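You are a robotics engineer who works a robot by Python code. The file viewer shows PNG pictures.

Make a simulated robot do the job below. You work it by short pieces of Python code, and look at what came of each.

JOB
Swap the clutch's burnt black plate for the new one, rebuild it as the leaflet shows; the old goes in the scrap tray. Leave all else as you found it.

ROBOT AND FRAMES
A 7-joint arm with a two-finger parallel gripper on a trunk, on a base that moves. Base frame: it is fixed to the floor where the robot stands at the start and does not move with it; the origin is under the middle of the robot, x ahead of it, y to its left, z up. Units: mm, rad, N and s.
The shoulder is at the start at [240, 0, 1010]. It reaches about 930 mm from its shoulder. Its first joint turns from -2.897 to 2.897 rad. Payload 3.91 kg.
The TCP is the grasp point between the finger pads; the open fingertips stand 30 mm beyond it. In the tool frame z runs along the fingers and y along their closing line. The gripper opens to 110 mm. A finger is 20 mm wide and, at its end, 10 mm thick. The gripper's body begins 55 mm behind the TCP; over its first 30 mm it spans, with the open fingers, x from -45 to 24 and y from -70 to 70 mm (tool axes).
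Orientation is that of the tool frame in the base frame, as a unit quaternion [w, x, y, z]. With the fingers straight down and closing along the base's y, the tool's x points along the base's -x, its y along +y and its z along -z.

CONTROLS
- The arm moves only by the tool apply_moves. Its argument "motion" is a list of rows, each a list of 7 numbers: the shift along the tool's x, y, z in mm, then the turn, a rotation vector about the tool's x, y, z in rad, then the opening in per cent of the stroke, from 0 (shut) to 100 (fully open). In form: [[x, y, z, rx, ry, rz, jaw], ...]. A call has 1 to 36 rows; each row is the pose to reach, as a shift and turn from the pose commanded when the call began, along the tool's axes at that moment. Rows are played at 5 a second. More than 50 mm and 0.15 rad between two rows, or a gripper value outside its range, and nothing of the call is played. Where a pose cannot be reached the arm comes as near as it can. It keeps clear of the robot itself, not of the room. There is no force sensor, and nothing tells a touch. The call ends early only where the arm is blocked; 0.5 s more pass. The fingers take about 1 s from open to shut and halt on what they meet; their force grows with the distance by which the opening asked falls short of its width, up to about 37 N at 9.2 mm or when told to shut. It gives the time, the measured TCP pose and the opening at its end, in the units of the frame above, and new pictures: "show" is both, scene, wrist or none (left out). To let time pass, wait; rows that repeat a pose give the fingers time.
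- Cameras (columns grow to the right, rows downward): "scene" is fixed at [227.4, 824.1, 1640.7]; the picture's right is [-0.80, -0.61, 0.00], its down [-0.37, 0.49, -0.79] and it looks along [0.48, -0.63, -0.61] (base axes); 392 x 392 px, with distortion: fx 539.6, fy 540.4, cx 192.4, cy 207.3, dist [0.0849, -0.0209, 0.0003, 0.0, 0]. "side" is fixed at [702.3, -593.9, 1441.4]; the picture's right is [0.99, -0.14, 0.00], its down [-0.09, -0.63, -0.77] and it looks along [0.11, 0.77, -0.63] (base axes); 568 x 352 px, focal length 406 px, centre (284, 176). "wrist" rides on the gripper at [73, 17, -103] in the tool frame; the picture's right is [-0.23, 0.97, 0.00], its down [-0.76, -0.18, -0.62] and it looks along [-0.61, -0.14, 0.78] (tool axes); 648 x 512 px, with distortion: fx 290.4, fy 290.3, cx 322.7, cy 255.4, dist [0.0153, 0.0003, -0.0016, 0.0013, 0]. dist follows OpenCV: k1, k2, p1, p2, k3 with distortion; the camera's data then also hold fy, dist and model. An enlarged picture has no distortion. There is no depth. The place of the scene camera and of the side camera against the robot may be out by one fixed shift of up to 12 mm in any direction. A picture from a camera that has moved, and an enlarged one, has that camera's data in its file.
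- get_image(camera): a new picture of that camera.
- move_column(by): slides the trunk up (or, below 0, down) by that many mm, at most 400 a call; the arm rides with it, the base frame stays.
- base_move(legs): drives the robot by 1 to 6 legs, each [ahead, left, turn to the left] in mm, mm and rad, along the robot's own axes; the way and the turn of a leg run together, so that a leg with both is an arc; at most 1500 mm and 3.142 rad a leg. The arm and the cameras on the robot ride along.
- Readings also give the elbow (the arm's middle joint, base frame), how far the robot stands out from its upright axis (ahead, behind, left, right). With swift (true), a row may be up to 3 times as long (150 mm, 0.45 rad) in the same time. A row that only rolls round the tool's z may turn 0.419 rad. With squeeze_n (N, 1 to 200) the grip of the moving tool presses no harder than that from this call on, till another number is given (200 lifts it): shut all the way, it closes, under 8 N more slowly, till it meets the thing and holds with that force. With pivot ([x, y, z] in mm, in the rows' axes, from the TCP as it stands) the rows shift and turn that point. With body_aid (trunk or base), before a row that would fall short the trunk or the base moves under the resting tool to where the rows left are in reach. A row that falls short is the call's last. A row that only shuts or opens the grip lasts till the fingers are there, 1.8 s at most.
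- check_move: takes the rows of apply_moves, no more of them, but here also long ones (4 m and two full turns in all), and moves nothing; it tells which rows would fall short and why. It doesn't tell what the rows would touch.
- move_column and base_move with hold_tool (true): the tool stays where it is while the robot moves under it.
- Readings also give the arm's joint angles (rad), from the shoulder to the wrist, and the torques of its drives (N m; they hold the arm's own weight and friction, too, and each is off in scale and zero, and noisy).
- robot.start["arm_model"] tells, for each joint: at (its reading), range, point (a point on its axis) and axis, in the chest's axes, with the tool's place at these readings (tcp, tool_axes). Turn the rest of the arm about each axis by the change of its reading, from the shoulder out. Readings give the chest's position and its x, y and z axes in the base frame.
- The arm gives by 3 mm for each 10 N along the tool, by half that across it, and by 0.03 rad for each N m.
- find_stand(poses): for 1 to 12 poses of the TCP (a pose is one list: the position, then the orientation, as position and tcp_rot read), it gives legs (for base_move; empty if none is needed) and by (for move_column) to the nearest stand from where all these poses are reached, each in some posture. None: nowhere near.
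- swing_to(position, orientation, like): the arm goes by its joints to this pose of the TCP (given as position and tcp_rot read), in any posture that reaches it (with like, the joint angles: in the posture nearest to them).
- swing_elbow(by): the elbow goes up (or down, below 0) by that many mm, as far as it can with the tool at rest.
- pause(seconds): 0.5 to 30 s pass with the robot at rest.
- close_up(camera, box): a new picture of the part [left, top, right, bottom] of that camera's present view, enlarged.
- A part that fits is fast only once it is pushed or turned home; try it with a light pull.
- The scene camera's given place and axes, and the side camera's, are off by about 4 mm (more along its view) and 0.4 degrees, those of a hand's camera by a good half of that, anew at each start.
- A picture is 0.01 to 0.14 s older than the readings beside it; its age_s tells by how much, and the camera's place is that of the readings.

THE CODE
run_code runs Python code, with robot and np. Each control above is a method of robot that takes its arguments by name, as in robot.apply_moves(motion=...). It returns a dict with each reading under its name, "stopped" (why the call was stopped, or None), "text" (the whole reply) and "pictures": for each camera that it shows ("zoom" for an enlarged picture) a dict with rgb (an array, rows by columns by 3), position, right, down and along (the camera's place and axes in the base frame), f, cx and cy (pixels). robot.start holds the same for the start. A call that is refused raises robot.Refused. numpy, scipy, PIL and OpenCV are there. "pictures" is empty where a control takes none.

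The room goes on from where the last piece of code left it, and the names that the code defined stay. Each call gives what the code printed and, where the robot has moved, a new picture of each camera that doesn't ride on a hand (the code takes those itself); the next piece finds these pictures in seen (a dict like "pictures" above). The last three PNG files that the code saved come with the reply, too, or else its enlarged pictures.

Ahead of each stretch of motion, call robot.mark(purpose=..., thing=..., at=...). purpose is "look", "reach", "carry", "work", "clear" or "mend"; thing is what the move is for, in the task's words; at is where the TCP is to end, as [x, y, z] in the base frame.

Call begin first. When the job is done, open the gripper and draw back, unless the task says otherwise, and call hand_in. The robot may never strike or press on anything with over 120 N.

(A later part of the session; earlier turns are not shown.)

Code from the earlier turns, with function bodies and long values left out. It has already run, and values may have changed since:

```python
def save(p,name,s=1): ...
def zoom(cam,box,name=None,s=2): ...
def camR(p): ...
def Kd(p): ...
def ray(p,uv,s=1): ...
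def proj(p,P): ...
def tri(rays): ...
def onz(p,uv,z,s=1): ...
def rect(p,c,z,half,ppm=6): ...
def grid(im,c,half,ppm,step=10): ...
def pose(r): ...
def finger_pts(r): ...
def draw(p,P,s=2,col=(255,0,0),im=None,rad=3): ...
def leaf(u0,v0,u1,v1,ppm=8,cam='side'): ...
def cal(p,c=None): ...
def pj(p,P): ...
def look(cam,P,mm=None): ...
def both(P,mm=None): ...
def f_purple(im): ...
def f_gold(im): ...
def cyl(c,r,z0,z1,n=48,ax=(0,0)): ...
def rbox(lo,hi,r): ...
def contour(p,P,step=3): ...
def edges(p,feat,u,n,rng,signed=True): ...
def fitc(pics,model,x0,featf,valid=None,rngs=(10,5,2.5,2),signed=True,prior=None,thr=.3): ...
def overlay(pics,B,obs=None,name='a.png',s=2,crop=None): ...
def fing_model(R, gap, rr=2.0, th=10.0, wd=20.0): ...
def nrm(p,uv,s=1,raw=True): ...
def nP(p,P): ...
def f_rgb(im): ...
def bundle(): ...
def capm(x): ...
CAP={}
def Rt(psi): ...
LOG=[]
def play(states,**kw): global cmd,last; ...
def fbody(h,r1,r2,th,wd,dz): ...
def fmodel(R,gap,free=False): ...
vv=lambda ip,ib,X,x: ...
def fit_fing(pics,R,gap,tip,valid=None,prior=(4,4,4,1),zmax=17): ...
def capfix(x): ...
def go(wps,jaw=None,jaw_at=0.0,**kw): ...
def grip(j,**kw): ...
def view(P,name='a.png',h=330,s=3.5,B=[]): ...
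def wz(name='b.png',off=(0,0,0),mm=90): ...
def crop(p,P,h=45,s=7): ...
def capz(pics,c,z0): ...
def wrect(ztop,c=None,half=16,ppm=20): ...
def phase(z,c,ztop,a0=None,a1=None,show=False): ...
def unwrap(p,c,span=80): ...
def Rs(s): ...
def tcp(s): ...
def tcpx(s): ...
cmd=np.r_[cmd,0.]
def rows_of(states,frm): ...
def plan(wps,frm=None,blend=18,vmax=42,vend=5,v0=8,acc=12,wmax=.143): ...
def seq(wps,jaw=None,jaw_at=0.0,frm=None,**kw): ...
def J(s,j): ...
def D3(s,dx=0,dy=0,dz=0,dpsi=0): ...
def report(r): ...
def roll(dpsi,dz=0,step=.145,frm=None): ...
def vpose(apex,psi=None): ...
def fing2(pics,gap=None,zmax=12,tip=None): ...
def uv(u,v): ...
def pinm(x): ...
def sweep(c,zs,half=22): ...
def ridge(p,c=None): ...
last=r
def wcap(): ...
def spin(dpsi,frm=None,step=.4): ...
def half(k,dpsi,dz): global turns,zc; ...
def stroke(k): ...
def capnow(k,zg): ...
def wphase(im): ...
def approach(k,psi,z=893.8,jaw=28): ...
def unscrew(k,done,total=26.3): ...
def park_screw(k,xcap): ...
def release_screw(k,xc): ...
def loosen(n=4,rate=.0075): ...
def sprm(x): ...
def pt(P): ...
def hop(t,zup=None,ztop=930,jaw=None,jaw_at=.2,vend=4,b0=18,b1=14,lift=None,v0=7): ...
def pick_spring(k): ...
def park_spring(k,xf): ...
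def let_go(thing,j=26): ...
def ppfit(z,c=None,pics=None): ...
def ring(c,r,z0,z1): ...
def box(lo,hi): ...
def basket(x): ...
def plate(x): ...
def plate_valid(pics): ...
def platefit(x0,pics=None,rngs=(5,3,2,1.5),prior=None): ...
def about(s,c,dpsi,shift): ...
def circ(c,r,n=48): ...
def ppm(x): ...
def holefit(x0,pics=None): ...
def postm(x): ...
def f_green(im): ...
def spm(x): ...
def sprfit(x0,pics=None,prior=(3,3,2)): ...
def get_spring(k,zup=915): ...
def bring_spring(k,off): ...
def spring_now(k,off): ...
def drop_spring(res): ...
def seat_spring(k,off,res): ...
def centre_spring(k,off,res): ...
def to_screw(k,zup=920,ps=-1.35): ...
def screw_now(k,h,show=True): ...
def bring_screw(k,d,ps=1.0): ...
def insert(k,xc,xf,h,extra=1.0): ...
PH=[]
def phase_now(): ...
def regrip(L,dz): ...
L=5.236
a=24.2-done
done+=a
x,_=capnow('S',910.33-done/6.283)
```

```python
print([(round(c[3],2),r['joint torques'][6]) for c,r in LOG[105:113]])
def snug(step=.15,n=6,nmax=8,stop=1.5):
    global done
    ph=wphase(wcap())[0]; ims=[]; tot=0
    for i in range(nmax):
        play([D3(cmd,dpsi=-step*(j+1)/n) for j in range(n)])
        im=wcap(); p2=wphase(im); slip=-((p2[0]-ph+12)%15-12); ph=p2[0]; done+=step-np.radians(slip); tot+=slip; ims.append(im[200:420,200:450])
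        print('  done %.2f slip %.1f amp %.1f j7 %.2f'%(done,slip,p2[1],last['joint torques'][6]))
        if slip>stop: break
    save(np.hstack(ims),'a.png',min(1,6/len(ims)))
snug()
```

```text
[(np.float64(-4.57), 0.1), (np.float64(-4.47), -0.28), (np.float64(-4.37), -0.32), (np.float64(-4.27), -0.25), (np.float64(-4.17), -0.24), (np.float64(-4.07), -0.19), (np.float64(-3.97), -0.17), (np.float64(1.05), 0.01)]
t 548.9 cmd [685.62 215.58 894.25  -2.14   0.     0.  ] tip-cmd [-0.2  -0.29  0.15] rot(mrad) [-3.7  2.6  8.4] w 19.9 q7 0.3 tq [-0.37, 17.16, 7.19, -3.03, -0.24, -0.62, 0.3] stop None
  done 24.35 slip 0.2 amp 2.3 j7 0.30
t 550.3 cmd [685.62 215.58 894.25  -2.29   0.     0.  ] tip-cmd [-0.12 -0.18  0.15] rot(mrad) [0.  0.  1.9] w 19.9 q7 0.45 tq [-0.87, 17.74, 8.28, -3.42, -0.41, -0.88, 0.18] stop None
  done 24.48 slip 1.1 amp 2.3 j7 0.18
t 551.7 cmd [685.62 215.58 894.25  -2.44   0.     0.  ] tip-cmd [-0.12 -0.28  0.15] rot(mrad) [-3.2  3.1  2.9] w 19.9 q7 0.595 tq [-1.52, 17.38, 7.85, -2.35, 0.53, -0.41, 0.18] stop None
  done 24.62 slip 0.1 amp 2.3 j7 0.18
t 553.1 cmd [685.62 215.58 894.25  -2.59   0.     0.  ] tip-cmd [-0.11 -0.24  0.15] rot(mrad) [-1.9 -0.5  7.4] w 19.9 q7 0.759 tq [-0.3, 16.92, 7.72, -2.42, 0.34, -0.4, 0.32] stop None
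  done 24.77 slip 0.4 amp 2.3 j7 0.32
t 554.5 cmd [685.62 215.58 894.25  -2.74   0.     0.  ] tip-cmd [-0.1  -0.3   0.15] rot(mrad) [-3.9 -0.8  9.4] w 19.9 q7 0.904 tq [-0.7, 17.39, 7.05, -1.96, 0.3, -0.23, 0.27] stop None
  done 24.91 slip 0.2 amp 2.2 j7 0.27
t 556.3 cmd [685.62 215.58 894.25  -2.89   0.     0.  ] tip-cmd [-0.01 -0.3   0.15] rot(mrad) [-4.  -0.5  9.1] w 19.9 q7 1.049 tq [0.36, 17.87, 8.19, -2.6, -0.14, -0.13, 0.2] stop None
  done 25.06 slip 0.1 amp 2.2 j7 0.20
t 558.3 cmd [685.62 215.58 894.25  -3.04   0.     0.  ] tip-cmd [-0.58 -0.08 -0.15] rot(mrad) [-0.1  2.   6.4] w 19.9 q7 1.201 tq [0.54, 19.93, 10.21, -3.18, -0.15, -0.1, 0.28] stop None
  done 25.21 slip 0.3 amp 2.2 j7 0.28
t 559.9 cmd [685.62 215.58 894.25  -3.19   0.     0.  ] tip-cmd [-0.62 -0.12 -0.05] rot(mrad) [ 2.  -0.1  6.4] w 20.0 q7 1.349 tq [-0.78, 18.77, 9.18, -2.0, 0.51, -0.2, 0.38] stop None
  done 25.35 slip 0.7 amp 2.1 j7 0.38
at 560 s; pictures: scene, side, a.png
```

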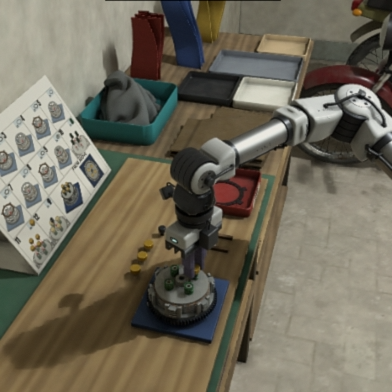

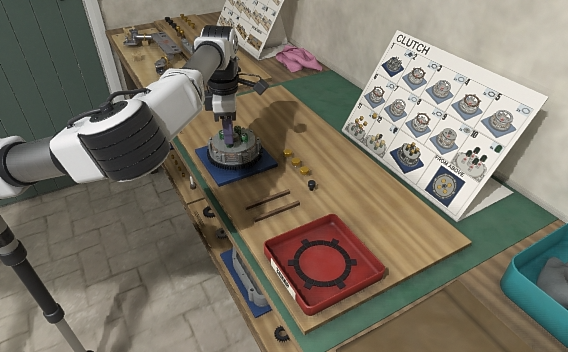

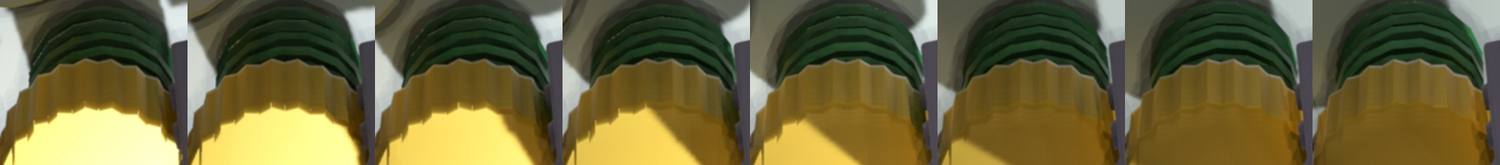

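```python
snug(step=.12,n=6,nmax=6,stop=2.5)
x,_=capnow('S',906.25); print(x,910.33-done/6.283)
```

```text
t 561.5 cmd [685.62 215.58 894.25  -3.31   0.     0.  ] tip-cmd [-0.72 -0.12 -0.05] rot(mrad) [ 2.  -0.2  4.1] w 20.0 q7 1.477 tq [-1.37, 17.68, 9.87, -2.7, 0.3, -0.66, 0.39] stop None
  done 25.46 slip 0.2 amp 2.1 j7 0.39
t 563.0 cmd [685.62 215.58 894.25  -3.43   0.     0.  ] tip-cmd [-0.67 -0.25 -0.05] rot(mrad) [-2.3 -1.7  5.5] w 20.0 q7 1.59 tq [-2.23, 19.77, 10.79, -3.63, 0.3, -0.55, 0.35] stop None
  done 25.58 slip 0.2 amp 2.1 j7 0.35
t 564.5 cmd [685.62 215.58 894.25  -3.55   0.     0.  ] tip-cmd [-0.68 -0.15 -0.05] rot(mrad) [-2.4 -1.5  9.8] w 20.0 q7 1.702 tq [0.36, 19.04, 8.6, -3.88, -0.04, -0.37, 0.32] stop None
  done 25.69 slip 0.4 amp 2.2 j7 0.32
t 566.0 cmd [685.62 215.58 894.25  -3.67   0.     0.  ] tip-cmd [-0.68 -0.16 -0.05] rot(mrad) [-2.5 -1.4 12.4] w 20.0 q7 1.838 tq [-1.44, 18.99, 10.03, -2.83, 0.33, -0.85, 0.4] stop None
  done 25.81 slip 0.2 amp 2.1 j7 0.40
t 567.4 cmd [685.62 215.58 894.25  -3.79   0.     0.  ] tip-cmd [-0.72 -0.08 -0.05] rot(mrad) [0. 0. 7.] w 20.0 q7 1.955 tq [-1.39, 18.73, 9.58, -2.16, 0.46, -0.69, 0.35] stop None
  done 25.92 slip 0.7 amp 2.2 j7 0.35
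t 568.9 cmd [685.62 215.58 894.25  -3.91   0.     0.  ] tip-cmd [-0.79 -0.15 -0.05] rot(mrad) [-5.6  2.3  9.9] w 20.0 q7 2.072 tq [-2.25, 18.91, 9.64, -2.96, 0.55, -0.54, 0.34] stop None
  done 26.03 slip 0.4 amp 2.1 j7 0.34
[685.58 215.36 906.29] 906.1873332421175
at 569 s; pictures: scene, side, a.png
```

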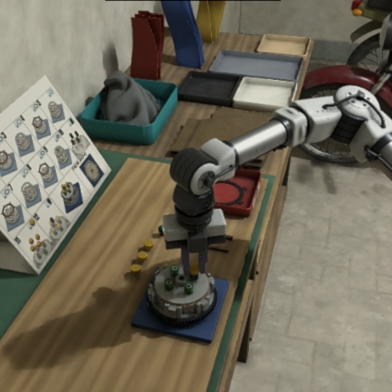

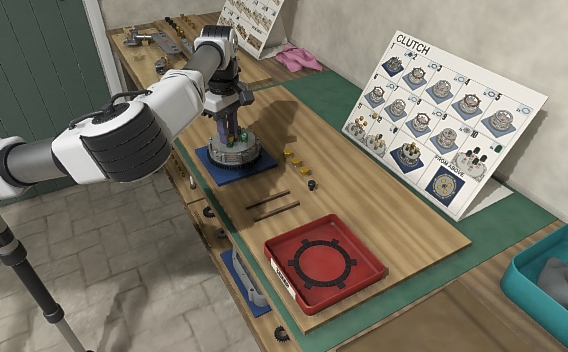

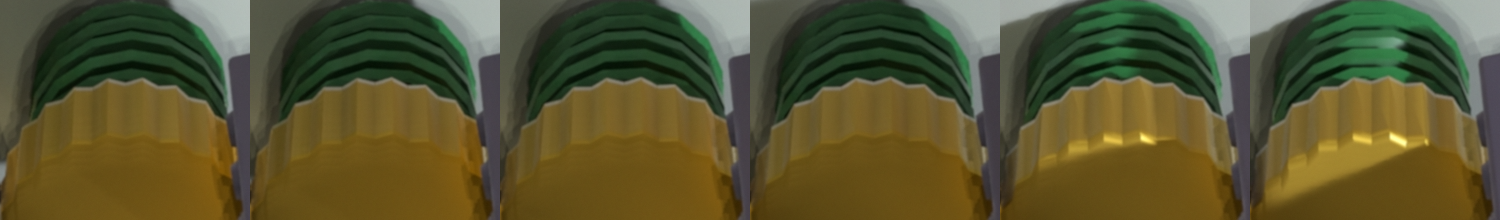

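```python
snug(step=.12,n=6,nmax=3,stop=2.0)
x,_=capnow('S',906.25); print(x,910.33-done/6.283)
```

```text
t 570.3 cmd [685.62 215.58 894.25  -4.03   0.     0.  ] tip-cmd [-0.75 -0.04 -0.05] rot(mrad) [-1.8  0.9  8. ] w 20.0 q7 2.185 tq [0.07, 19.06, 9.12, -3.37, -0.17, -0.26, 0.46] stop None
  done 26.15 slip -0.1 amp 2.2 j7 0.46
t 571.7 cmd [685.62 215.58 894.25  -4.15   0.     0.  ] tip-cmd [-0.68 -0.29  0.25] rot(mrad) [-3.5  1.9  9.1] w 20.3 q7 2.299 tq [-1.38, 18.58, 9.16, -3.03, 0.33, -0.18, 0.27] stop None
  done 26.16 slip 6.4 amp 2.0 j7 0.27
[685.58 215.36 906.24] 906.166579974117
at 572 s; pictures: scene, side, a.png
```

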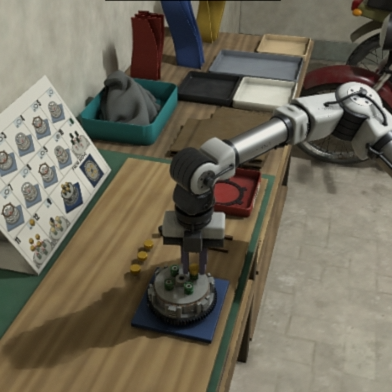

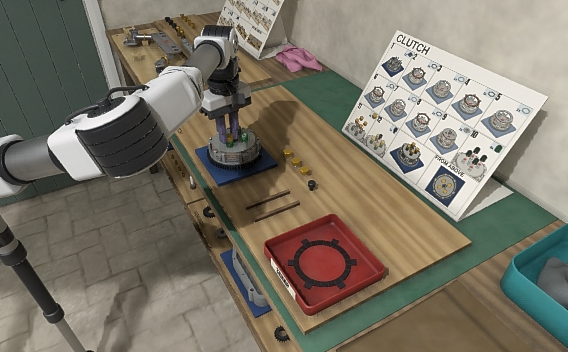

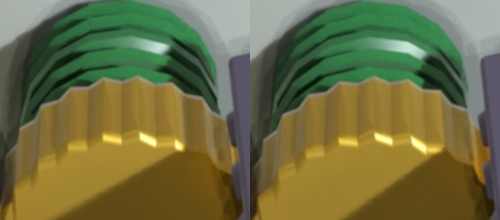

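```python
let_go('gold spring screw',28)
d=to_screw('N',zup=922)
x,_=capnow('S',906.25); print('S head',x)
assert np.linalg.norm(d[:2])<1.3, d
h=d[2]; xc,xf=bring_screw('N',d)
```

```text
t 573.2 cmd [685.62 215.58 894.25  -4.15  28.     0.  ] tip-cmd [-0.68 -0.19 -0.05] rot(mrad) [-3.5  1.9 -0.8] w 28.3 q7 2.309 tq [-0.62, 16.54, 7.32, -2.23, -0.06, -0.08, 0.06] stop None
stands [829.95 232.41 834.1 ] 0.25599505939411404
t 578.8 cmd [829.73 232.47 821.2   -1.35  28.     0.  ] tip-cmd [-2.11 -0.13 -0.2 ] rot(mrad) [ 4.7 -3.7 -2.6] w 28.3 q7 -0.81 tq [0.07, 21.98, 6.68, 0.42, -0.04, -0.11, 0.11] stop None
fingers [828.7  232.63 822.64   0.58] off [-1.03  0.16  1.44] e 0.23
head [829.6  232.36 834.2 ] 0.27870494748728386 from tips [ 0.9  -0.27 11.56]
S head [685.58 215.36 906.2 ]
t 579.5 cmd [829.73 232.47 821.2   -1.35   0.     0.  ] tip-cmd [-2.11 -0.13 -0.3 ] rot(mrad) [ 4.7 -3.7 -2.6] w 20.5 q7 -0.81 tq [-0.29, 22.03, 6.6, -0.08, 0.01, -0.04, 0.03] stop None
t 584.5 cmd [707.99 266.51 901.14   1.     0.     0.  ] tip-cmd [-2.19  0.59  0.06] rot(mrad) [ 0.   0.  -2.9] w 20.5 q7 -2.805 tq [0.14, 18.79, 7.49, -0.49, -0.03, -0.01, 0.01] stop None
fingers [707.06 266.5  901.95   0.35] off [-0.94 -0.01  0.81] e 0.24
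head [707.24 266.39 913.81] e 0.24 off seat [-0.95 -0.02] tips off [-1.14  0.09] h 11.85462552164904
at 584 s; pictures: scene, side, b.png, a.png
```

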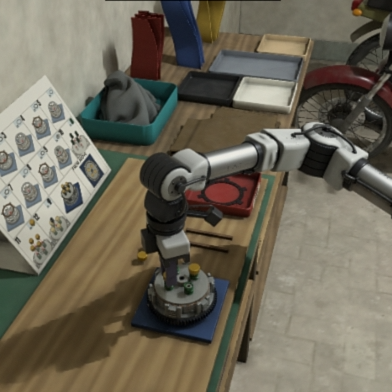

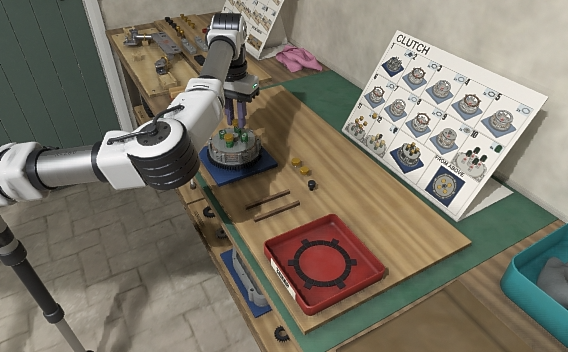

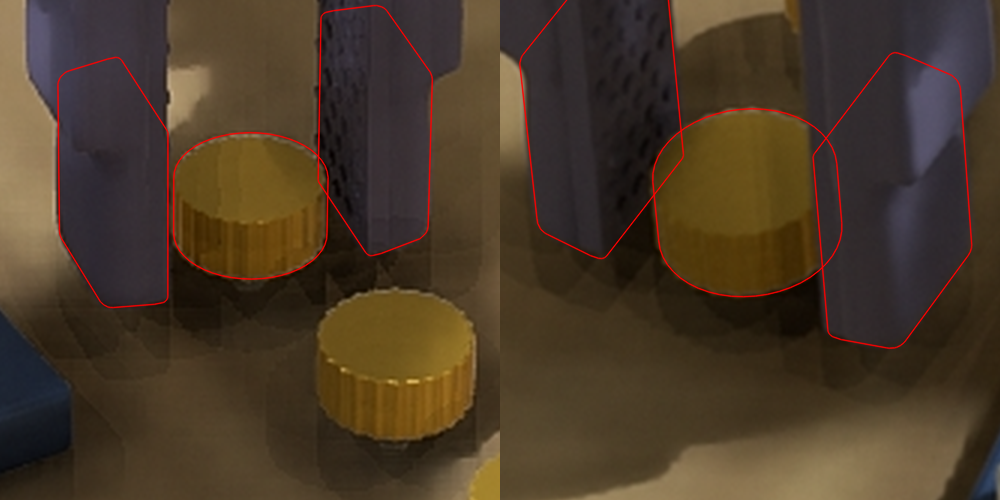

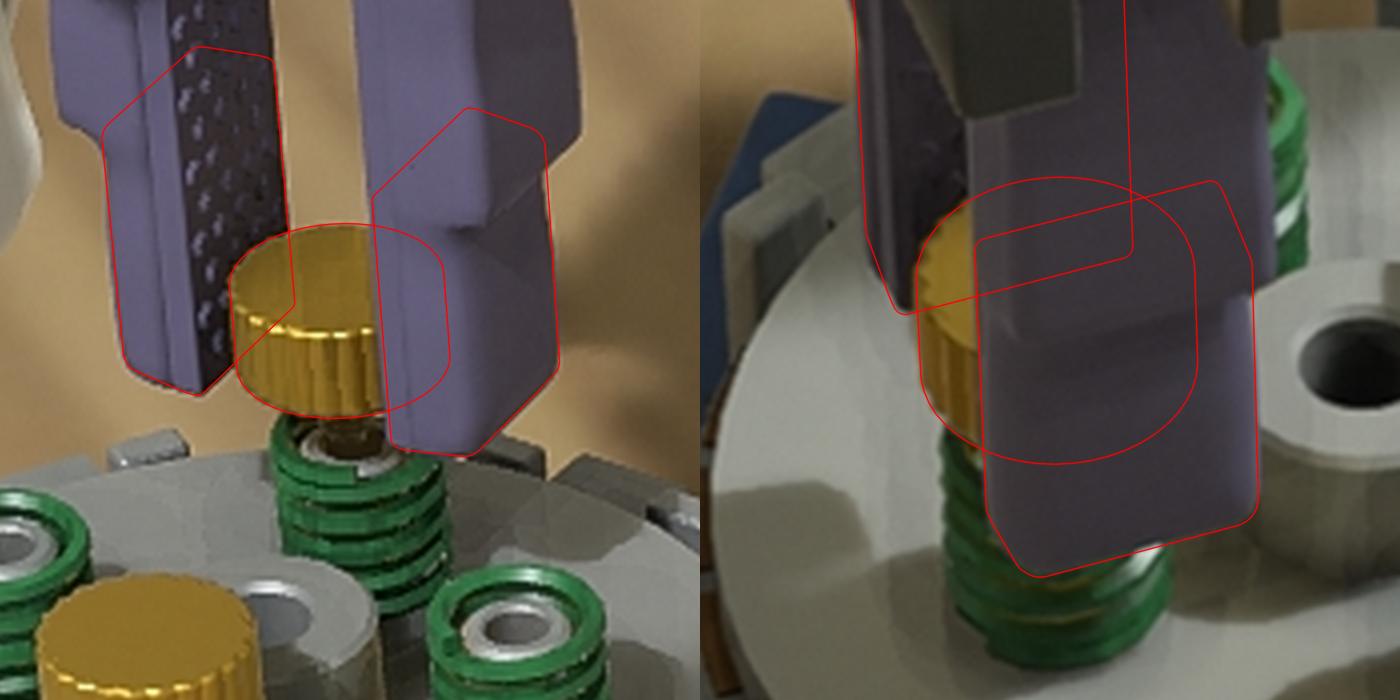

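```python
def centre_screw(k,xc,xf,h):
    e=(xc[:2]*.7+xf[:2]*.3)-CAP[k][:2]
    if np.linalg.norm(e)>.6:
        play([D3(cmd,-e[0]*.85,-e[1]*.85,-np.clip(xc[2]-912.6,0,2))]); xc,xf=screw_now(k,h)
    return xc,xf
xc,xf=centre_screw('N',xc,xf,h)
assert np.linalg.norm(xc[:2]-CAP['N'][:2])<.7
xc,xf=insert('N',xc,xf,h)
```

```text
t 584.9 cmd [708.85 266.5  899.94   1.     0.     0.  ] tip-cmd [-0.    0.17 -0.54] rot(mrad) [-1.   1.8 -2.9] w 20.5 q7 -2.808 tq [0.33, 18.47, 7.95, -0.71, 0.01, 0.02, -0.01] stop None
fingers [708.46 266.54 900.38   0.35] off [-0.39  0.04  0.45] e 0.25
head [708.7  266.39 912.33] e 0.20 off seat [ 0.51 -0.02] tips off [0.27 0.13] h 11.948653656773786
t 585.8 cmd [708.42 266.47 896.81   1.     0.     0.  ] tip-cmd [-0.82 -0.47  0.79] rot(mrad) [ 0.   0.  -2.9] w 20.5 q7 -2.805 tq [-0.58, 17.29, 6.77, -0.5, 0.29, 0.28, 0.04] stop None
fingers [707.49 266.69 898.35   0.42] off [-0.93  0.22  1.54] e 0.25
head [707.69 266.57 910.1 ] e 0.23 off seat [-0.51  0.16] tips off [-0.71  0.28] h 11.754244913202342
at 586 s; pictures: scene, side, a.png
```

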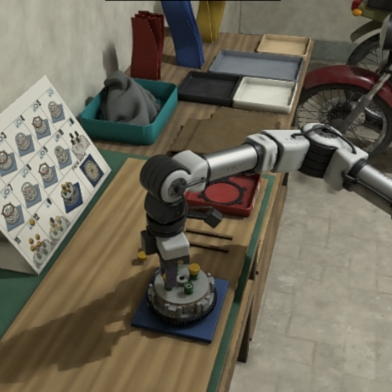

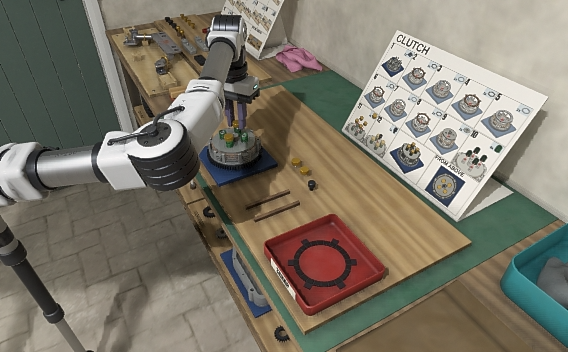

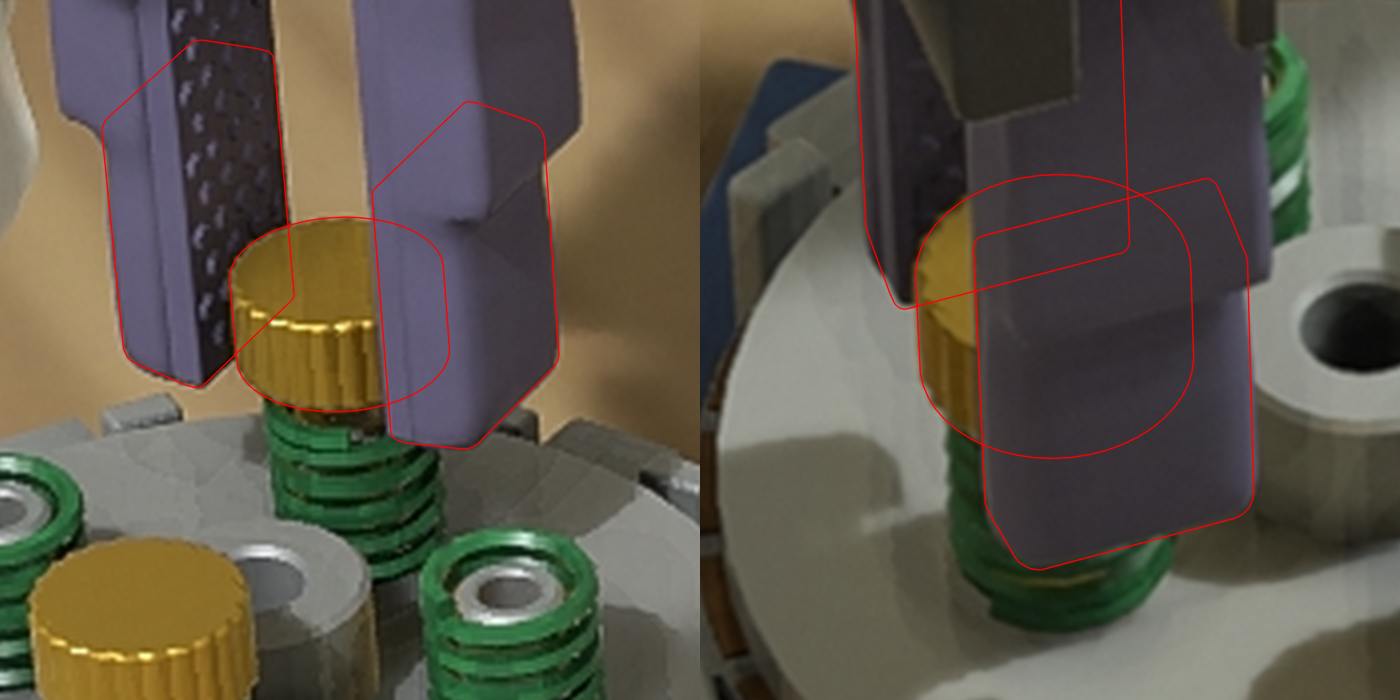

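```python
def wrap(a,m): return (a+m/2)%m-m/2
def flat_delta():
    p=wphase(wcap()); w=last['gripper_width']; dl=wrap(-3.5-p[0],15)
    if w>=20.25: dl=dl-15 if dl>0 else dl+15
    print('  phase %.1f amp %.1f w %.1f -> %.1f deg'%(p[0],p[1],w,dl)); return np.radians(dl)
def run_down(k,z0):
    global done
    robot.mark(purpose='work',thing='screw in the gold spring screw',at=tcp(D3(cmd,dz=-3)))
    a=cmd[3]+4.6; play(spin(-a)); done=a
    for i in range(4):
        x,_=capnow(k,z0-done/6.283); print('  head',x,'expected %.2f'%(z0-done/6.283))
        assert abs(x[2]-(z0-done/6.283))<.35
        L=5.236+flat_delta()
        if i==3 and 26.45-done>L: print('long last stroke',26.45-done,L)
        regrip(L,0 if i==0 else -.83)
        a=L if i<3 else 24.2-done
        play(spin(-a)); done+=a
    x,_=capnow(k,z0-done/6.283); print('  head',x,'expected %.2f'%(z0-done/6.283)); flat_delta()
run_down('N',xc[2]+.05)
```

```text
t 589.2 cmd [708.42 266.47 896.81  -4.6    0.     0.  ] tip-cmd [-1.57  0.39 -0.31] rot(mrad) [-1.3 -1.5 -2. ] w 20.5 q7 2.74 tq [-0.43, 18.66, 6.59, -1.88, 0.18, -0.05, 0.09] stop None
  head [708.19 266.41 909.1 ] expected 909.26
  phase -4.7 amp 2.2 w 20.5 -> -13.8 deg
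t 593.8 cmd [708.42 266.47 896.81   0.39   0.     0.  ] tip-cmd [-1.75  0.6  -0.81] rot(mrad) [ 5.9  1.2 -4. ] w 20.0 q7 -2.199 tq [0.37, 19.03, 7.24, -0.94, -0.15, 0.49, 0.05] stop None
t 597.6 cmd [708.42 266.47 896.81  -4.6    0.     0.  ] tip-cmd [-0.2  -0.28  0.09] rot(mrad) [-0.2  2.8 -2. ] w 20.0 q7 2.737 tq [1.48, 20.78, 8.79, -3.7, -0.44, 0.2, 0.0] stop None
  head [708.19 266.41 908.29] expected 908.47
  phase -3.6 amp 2.3 w 20.0 -> 0.1 deg
t 602.7 cmd [708.42 266.47 895.98   0.64   0.     0.  ] tip-cmd [-0.95  0.84  0.62] rot(mrad) [ 3.8  1.3 -1.6] w 20.0 q7 -2.442 tq [-0.49, 17.4, 6.45, -0.87, -0.08, 0.2, 0.1] stop None
t 606.1 cmd [708.42 266.47 895.98  -4.6    0.     0.  ] tip-cmd [0.04 0.28 0.32] rot(mrad) [-1.5  1.3 -4.8] w 20.0 q7 2.745 tq [0.0, 18.22, 7.12, -2.53, 0.06, -0.16, 0.0] stop None
  head [708.19 266.41 907.47] expected 907.63
  phase -3.3 amp 2.2 w 20.0 -> -0.2 deg
t 610.9 cmd [708.42 266.47 895.15   0.63   0.     0.  ] tip-cmd [ 0.19  1.52 -0.25] rot(mrad) [ 6.3 -0.   2. ] w 20.0 q7 -2.442 tq [0.71, 19.39, 7.56, -1.38, -0.24, 0.46, 0.03] stop None
t 614.3 cmd [708.42 266.47 895.15  -4.6    0.     0.  ] tip-cmd [-1.36  1.07 -1.05] rot(mrad) [ 1.3  1.5 -4.8] w 20.0 q7 2.747 tq [1.5, 19.88, 7.51, -3.67, -0.73, 0.01, 0.01] stop None
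  head [708.19 266.41 906.65] expected 906.80
  phase -4.2 amp 2.2 w 20.0 -> 0.7 deg
long last stroke 5.38462294156751 5.2485010969084085
t 618.9 cmd [708.42 266.47 894.32   0.65   0.     0.  ] tip-cmd [-0.93  0.88 -0.32] rot(mrad) [1.9 0.6 0.7] w 20.0 q7 -2.456 tq [-0.06, 19.09, 7.44, -0.1, 0.0, 0.04, 0.1] stop None
t 621.5 cmd [708.42 266.47 894.32  -2.49   0.     0.  ] tip-cmd [-1.84  0.99 -0.82] rot(mrad) [-1.2 -2.5  0. ] w 20.1 q7 0.648 tq [1.85, 21.07, 8.66, -2.86, -0.63, 0.23, 0.07] stop None
  head [708.19 266.41 906.25] expected 906.30
  phase -2.9 amp 2.1 w 20.1 -> -0.6 deg
at 622 s; pictures: scene, side, 947_zoom.png, 948_zoom.png, 949_zoom.png
```

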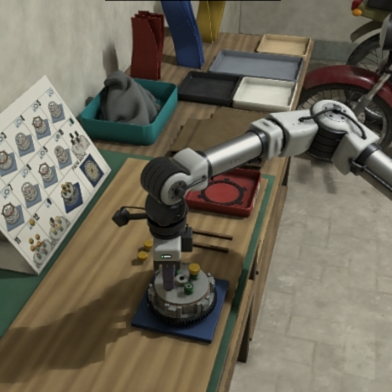

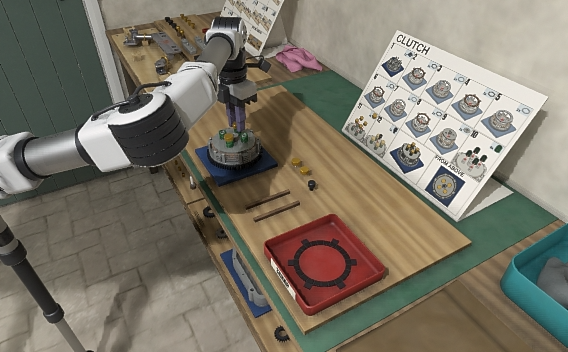

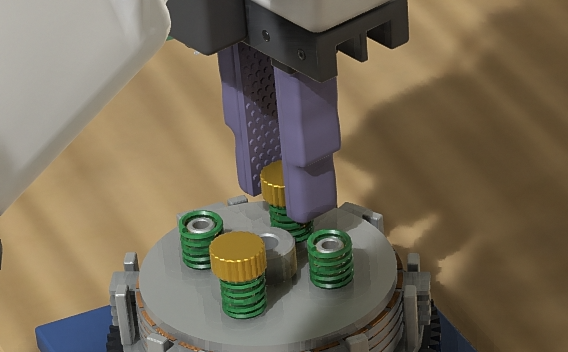

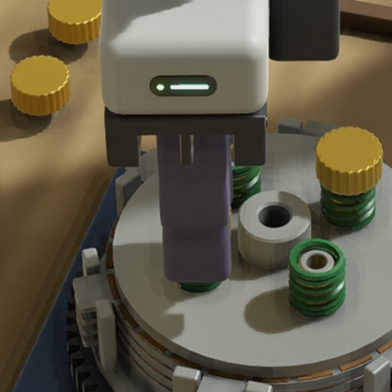

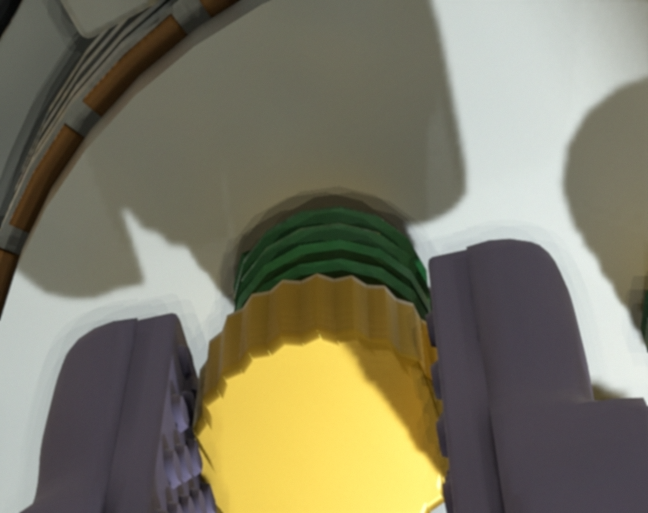

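```python
def tighten(k):
    global done
    robot.mark(purpose='work',thing='tighten the gold spring screw',at=tcp(cmd))
    ph=wphase(wcap())[0]
    st=np.cumsum(np.linspace(.065,.025,30)); play([D3(cmd,dpsi=-s) for s in st])
    p2=wphase(wcap()); slip=-((p2[0]-ph+12)%15-12); done+=st[-1]-np.radians(slip); print('  done %.2f slip %.1f'%(done,slip))
    nmax=int((2.87-last['joint angles'][6])/.14)
    if last['gripper_width']<20.25 and slip<5: snug(step=.14,n=7,nmax=nmax,stop=2.5)
    x,_=capnow(k,906.25); print('head',x)
tighten('N')
```

```text
t 627.8 cmd [708.42 266.47 894.32  -3.84   0.     0.  ] tip-cmd [-1.74  1.37 -0.82] rot(mrad) [-1.9  0.7  4.8] w 20.1 q7 1.976 tq [0.82, 21.17, 8.21, -4.06, -0.72, 0.06, 0.23] stop None
  done 25.50 slip 2.9
t 629.4 cmd [708.42 266.47 894.32  -3.98   0.     0.  ] tip-cmd [-1.7   1.53 -0.82] rot(mrad) [3.4 2.8 7.4] w 20.1 q7 2.107 tq [1.64, 20.84, 8.03, -4.33, -0.4, 0.49, 0.28] stop None
  done 25.63 slip 0.5 amp 2.3 j7 0.28
t 631.0 cmd [708.42 266.47 894.32  -4.12   0.     0.  ] tip-cmd [-1.62  1.48 -0.82] rot(mrad) [1.9 3.5 5.2] w 20.2 q7 2.244 tq [1.15, 20.65, 8.01, -4.41, -0.62, 0.26, 0.24] stop None
  done 25.77 slip 0.2 amp 2.2 j7 0.24
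t 632.8 cmd [708.42 266.47 894.32  -4.26   0.     0.  ] tip-cmd [-1.55  1.48 -0.82] rot(mrad) [-1.7  1.1  1.8] w 20.2 q7 2.403 tq [2.03, 19.54, 8.22, -3.9, -0.59, 0.21, 0.23] stop None
  done 25.90 slip 0.6 amp 2.2 j7 0.23
t 634.5 cmd [708.42 266.47 894.32  -4.4    0.     0.  ] tip-cmd [-1.55  1.48 -0.82] rot(mrad) [-1.6  1.2  4.7] w 20.2 q7 2.538 tq [0.32, 20.47, 8.84, -3.39, -0.04, -0.04, 0.25] stop None
  done 26.03 slip 0.5 amp 2.1 j7 0.25
t 636.1 cmd [708.42 266.47 894.32  -4.54   0.     0.  ] tip-cmd [-1.5   1.42 -0.82] rot(mrad) [-0.2  2.8 10.7] w 20.2 q7 2.665 tq [0.02, 20.25, 8.66, -4.26, -0.07, 0.03, 0.33] stop None
  done 26.16 slip 0.2 amp 2.2 j7 0.33
t 637.7 cmd [708.42 266.47 894.32  -4.68   0.     0.  ] tip-cmd [-0.8   0.24 -0.32] rot(mrad) [-2.9  2.8  6.2] w 20.2 q7 2.806 tq [1.5, 20.59, 8.35, -4.37, -0.51, 0.49, 0.33] stop None
  done 26.30 slip 0.3 amp 2.2 j7 0.33
head [708.19 266.41 905.91]
at 638 s; pictures: scene, side, a.png
```

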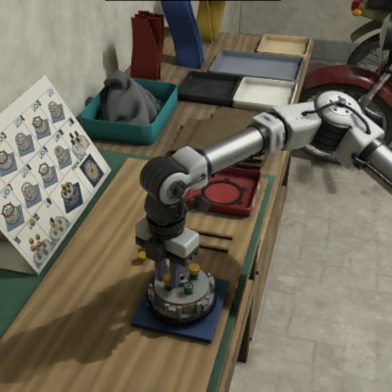

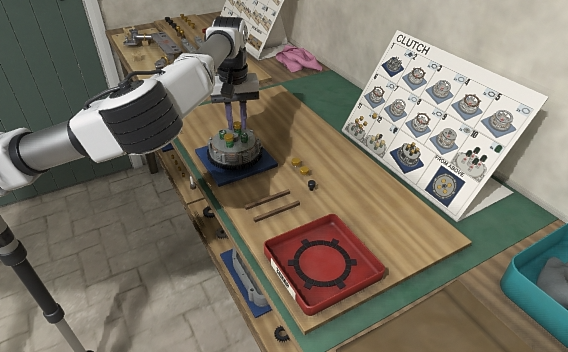

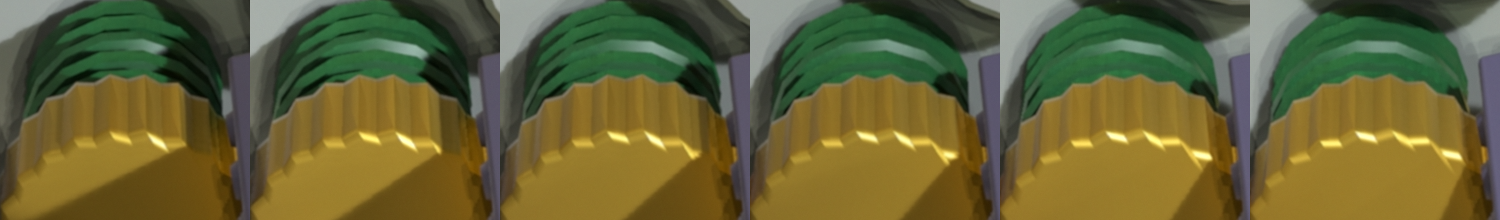

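```python
print([(i,round(c[3],2),r['joint torques'][6]) for i,(c,r) in enumerate(LOG[:97]) if i>68])
regrip(1.571+flat_delta(),0); flat_delta()
snug(step=.16,n=7,nmax=9,stop=2.5)
x,_=capnow('N',906.0); print('head',x)
```

```text
[(69, np.float64(0.98), 0.0), (70, np.float64(-4.37), 0.04), (71, np.float64(0.98), -0.01), (72, np.float64(-4.37), 0.02), (73, np.float64(0.98), -0.02), (74, np.float64(-4.37), -0.01), (75, np.float64(0.98), 0.05), (76, np.float64(-4.37), 0.06), (77, np.float64(0.98), -0.01), (78, np.float64(-1.35), 0.1), (79, np.float64(-1.35), 0.01), (80, np.float64(-4.57), 0.03), (81, np.float64(-4.42), -0.22), (82, np.float64(-4.26), -0.23), (83, np.float64(-4.11), -0.13), (84, np.float64(-3.96), -0.22), (85, np.float64(-3.81), -0.34), (86, np.float64(-3.66), -0.27), (87, np.float64(-3.51), -0.19), (88, np.float64(-3.38), -0.2), (89, np.float64(-3.26), -0.13), (90, np.float64(-3.12), -0.12), (91, np.float64(-3.0), -0.1), (92, np.float64(-2.82), -0.15), (93, np.float64(-2.64), -0.15), (94, np.float64(1.06), 0.13), (95, np.float64(-4.37), 0.0), (96, np.float64(1.06), 0.08)]
  phase 6.9 amp 2.2 w 20.2 -> 4.6 deg
t 640.4 cmd [708.42 266.47 894.32  -3.02   0.     0.  ] tip-cmd [-0.32 -0.91  1.08] rot(mrad) [2.  0.1 0.9] w 19.9 q7 1.196 tq [0.54, 19.21, 7.2, -2.37, -0.28, 0.52, 0.04] stop None
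  phase -3.6 amp 2.7 w 19.9 -> 0.1 deg
t 642.3 cmd [708.42 266.47 894.32  -3.18   0.     0.  ] tip-cmd [-0.11 -0.91  1.08] rot(mrad) [ 2.  -0.   4.8] w 19.9 q7 1.349 tq [-0.17, 19.81, 8.33, -2.36, 0.04, -0.12, 0.36] stop None
  done 26.42 slip 2.3 amp 2.4 j7 0.36
t 643.9 cmd [708.42 266.47 894.32  -3.34   0.     0.  ] tip-cmd [-0.17 -0.91  1.08] rot(mrad) [ 2.2  1.8 10.5] w 20.0 q7 1.501 tq [0.32, 19.84, 8.26, -1.86, 0.02, -0.22, 0.38] stop None
  done 26.57 slip 0.7 amp 2.3 j7 0.38
t 645.5 cmd [708.42 266.47 894.32  -3.5    0.     0.  ] tip-cmd [-0.12 -0.87  1.08] rot(mrad) [0.  0.  6.9] w 20.0 q7 1.662 tq [-0.07, 19.67, 7.97, -2.44, -0.07, -0.18, 0.37] stop None
  done 26.72 slip 0.5 amp 2.3 j7 0.37
t 647.6 cmd [708.42 266.47 894.32  -3.66   0.     0.  ] tip-cmd [-0.06 -0.9   0.98] rot(mrad) [2.4 1.4 2.8] w 20.0 q7 1.82 tq [0.77, 16.98, 6.83, -1.69, -0.08, -0.19, 0.27] stop None
  done 26.86 slip 0.9 amp 2.3 j7 0.27
t 649.4 cmd [708.42 266.47 894.32  -3.82   0.     0.  ] tip-cmd [-0.71 -0.48  0.98] rot(mrad) [ 6.3 -0.1  8.3] w 20.0 q7 1.974 tq [0.01, 17.57, 6.31, -2.0, 0.16, 0.37, 0.42] stop None
  done 26.94 slip 4.6 amp 2.3 j7 0.42
head [708.19 266.41 905.86]
at 649 s; pictures: scene, side, a.png
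```

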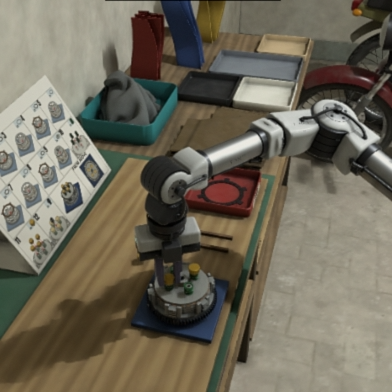

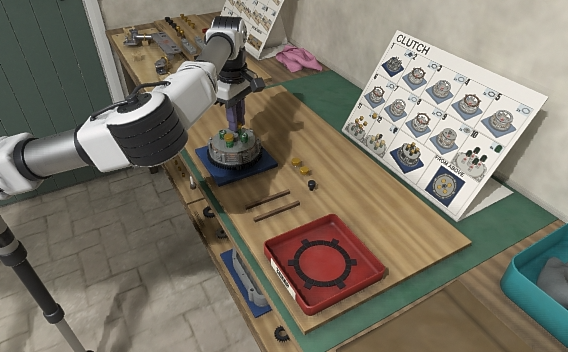

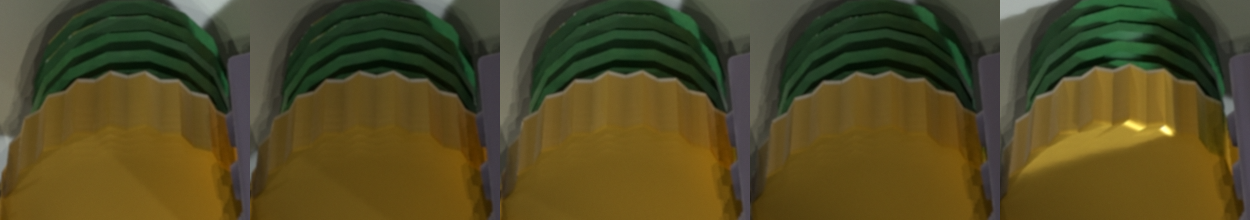

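```python
snug(step=.1,n=5,nmax=3,stop=3.0)
```

```text
t 650.7 cmd [708.42 266.47 894.32  -3.92   0.     0.  ] tip-cmd [-0.49 -0.71  0.88] rot(mrad) [-1.1  2.6  7.7] w 20.4 q7 2.072 tq [1.97, 18.21, 7.03, -3.15, -0.37, 0.39, 0.26] stop None
  done 26.95 slip 5.4 amp 2.1 j7 0.26
at 651 s; pictures: scene, side, a.png
```

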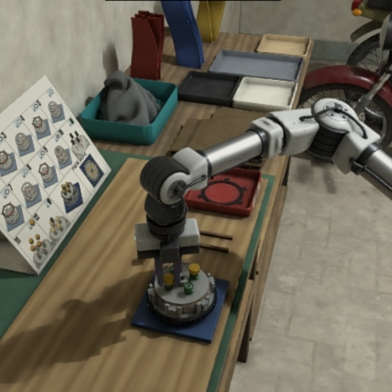

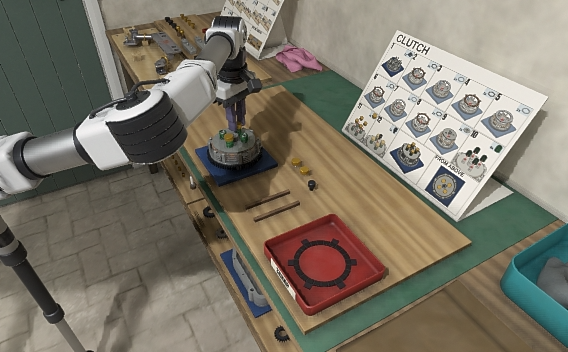

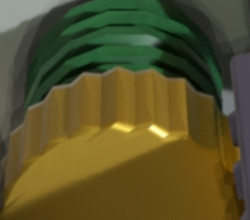

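```python
let_go('gold spring screw',28)
d=to_screw('E',zup=922)
x,_=capnow('N',906.1); print('N head',x)
assert np.linalg.norm(d[:2])<1.4, d
h=d[2]; xc,xf=bring_screw('E',d,ps=.97)
```

```text
t 651.7 cmd [708.42 266.47 894.32  -3.92  28.     0.  ] tip-cmd [ 0.05 -1.29  0.78] rot(mrad) [ 2.6  1.1 -5.7] w 28.5 q7 2.082 tq [-0.88, 18.52, 6.96, -1.57, 0.0, -0.04, 0.13] stop None
stands [844.3  192.97 834.21] 0.28575335712033634
t 656.9 cmd [844.27 193.02 821.2   -1.35  28.     0.  ] tip-cmd [ 0.53 -0.52  0.8 ] rot(mrad) [ 0.  0. -1.] w 28.5 q7 -0.885 tq [-0.11, 22.41, 6.62, 0.18, -0.03, -0.06, 0.05] stop None
fingers [843.81 193.24 822.52   0.39] off [-0.46  0.22  1.32] e 0.19
head [844.28 192.95 834.22] 0.2500483215874574 from tips [ 0.47 -0.29 11.7 ]
N head [708.19 266.41 905.86]
t 657.7 cmd [844.27 193.02 821.2   -1.35   0.     0.  ] tip-cmd [ 0.53 -0.42  0.8 ] rot(mrad) [ 0.  0. -1.] w 20.5 q7 -0.885 tq [-0.1, 22.39, 6.87, -0.17, -0.04, 0.0, 0.09] stop None
t 662.7 cmd [722.23 230.03 901.     0.97   0.     0.  ] tip-cmd [-0.5  -0.02  0.2 ] rot(mrad) [ 0.1 -4.5 -0.7] w 20.5 q7 -2.834 tq [0.16, 18.56, 7.63, -0.14, -0.05, 0.02, 0.06] stop None
fingers [721.18 230.65 902.34   0.22] off [-1.05  0.63  1.34] e 0.21
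head [721.37 230.33 914.47] e 0.24 off seat [-1.07  0.41] tips off [-1.25  0.73] h 12.13476928844625
at 663 s; pictures: scene, side, b.png, a.png
```

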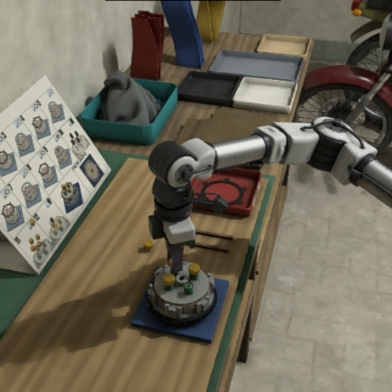

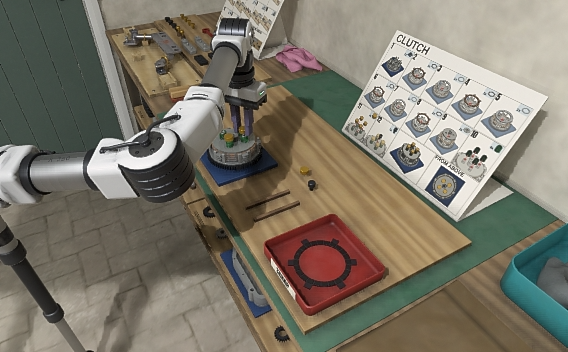

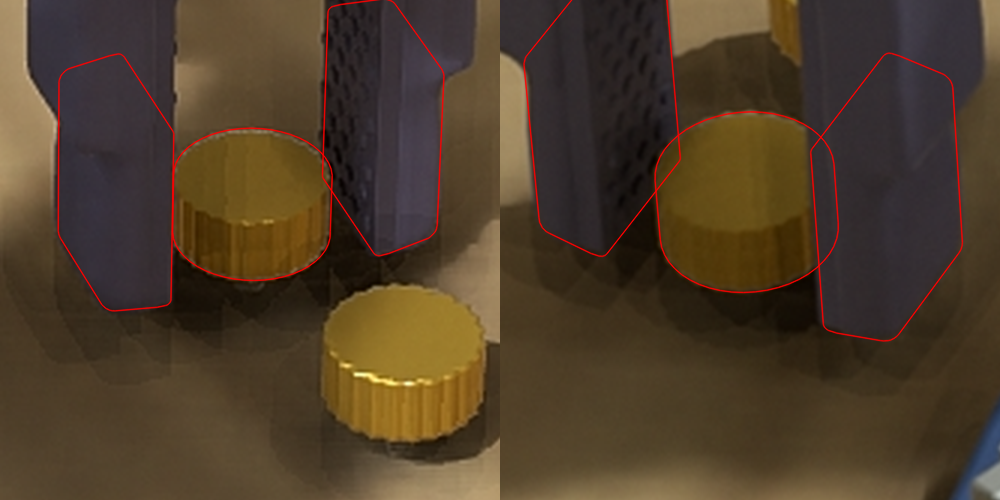

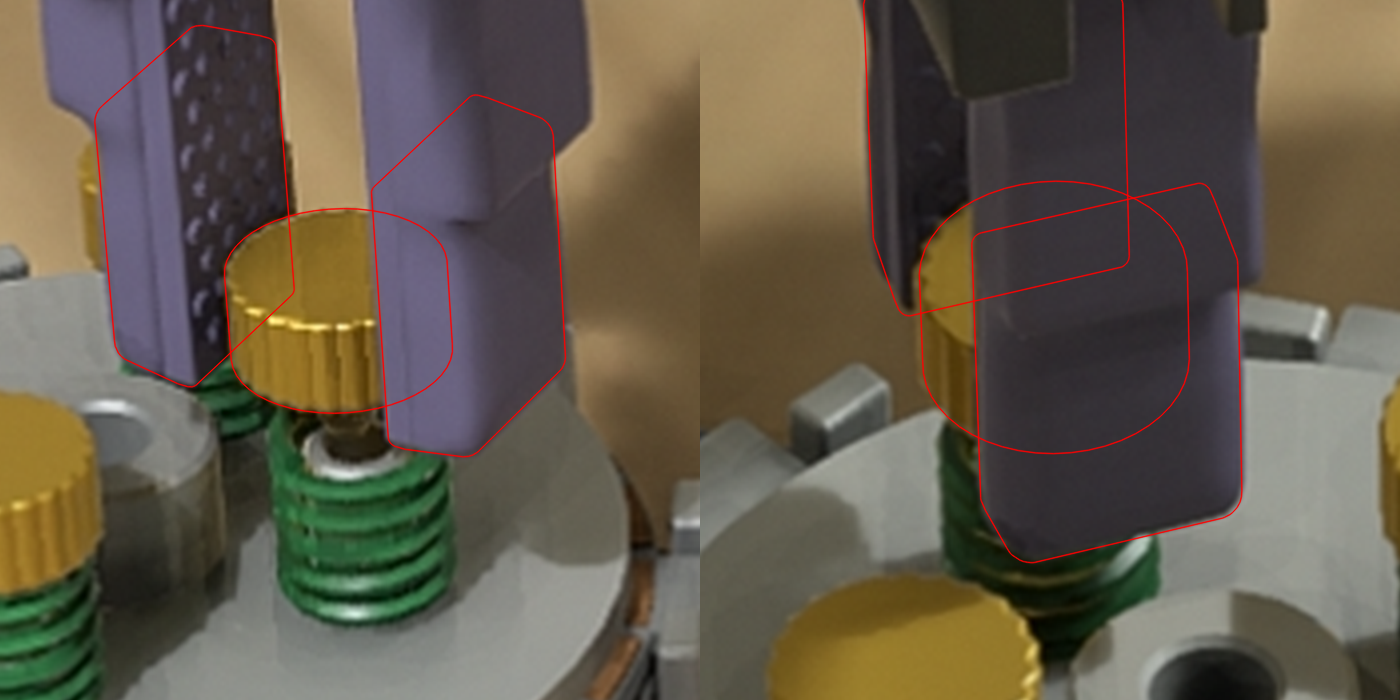

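```python
def centre_screw(k,xc,xf,h):
    e=(xc[:2]*.7+xf[:2]*.3)-CAP[k][:2]
    if np.linalg.norm(e)>.6:
        play([D3(cmd,-e[0]*.7,-e[1]*.7,-np.clip(xc[2]-912.8,0,2))]); xc,xf=screw_now(k,h)
    return xc,xf
def insert(k,xc,xf,h,extra=1.0):
    e=(xc[:2]*.7+xf[:2]*.3)-CAP[k][:2]; e=e*.6*(np.linalg.norm(e)>.3); d=xc[2]-910.2+extra
    robot.mark(purpose='carry',thing='gold spring screw, into its post',at=tcp(D3(cmd,dz=-d)))
    play([D3(cmd,-e[0],-e[1],-d*f) for f in (.15,.45,.75,1)])
    return screw_now(k,h)
xc,xf=centre_screw('E',xc,xf,h)
assert np.linalg.norm(xc[:2]-CAP['E'][:2])<.8
xc,xf=insert('E',xc,xf,h)
```

```text
t 663.2 cmd [723.02 229.67 899.32   0.97   0.     0.  ] tip-cmd [-0.61 -0.15 -0.12] rot(mrad) [-2.6 -3.6 -0.7] w 20.5 q7 -2.836 tq [0.26, 18.61, 7.58, -0.43, -0.04, 0.0, 0.07] stop None
fingers [721.73 229.95 899.79   0.43] off [-1.29  0.28  0.46] e 0.23
head [722.17 229.29 912.2 ] e 0.27 off seat [-0.26 -0.64] tips off [-0.7   0.02] h 12.413995076827177
t 664.2 cmd [723.26 229.94 896.32   0.97   0.     0.  ] tip-cmd [-0.7   0.46  1.68] rot(mrad) [-3.5 -1.9 -2.4] w 20.5 q7 -2.838 tq [-1.54, 17.76, 7.33, -1.29, -0.44, -0.65, -0.02] stop None
fingers [722.03 229.9  898.35   0.35] off [-1.22 -0.04  2.03] e 0.25
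head [722.26 229.67 910.33] e 0.28 off seat [-0.17 -0.25] tips off [-0.4  -0.02] h 11.982985951474575
at 664 s; pictures: scene, side, a.png
```

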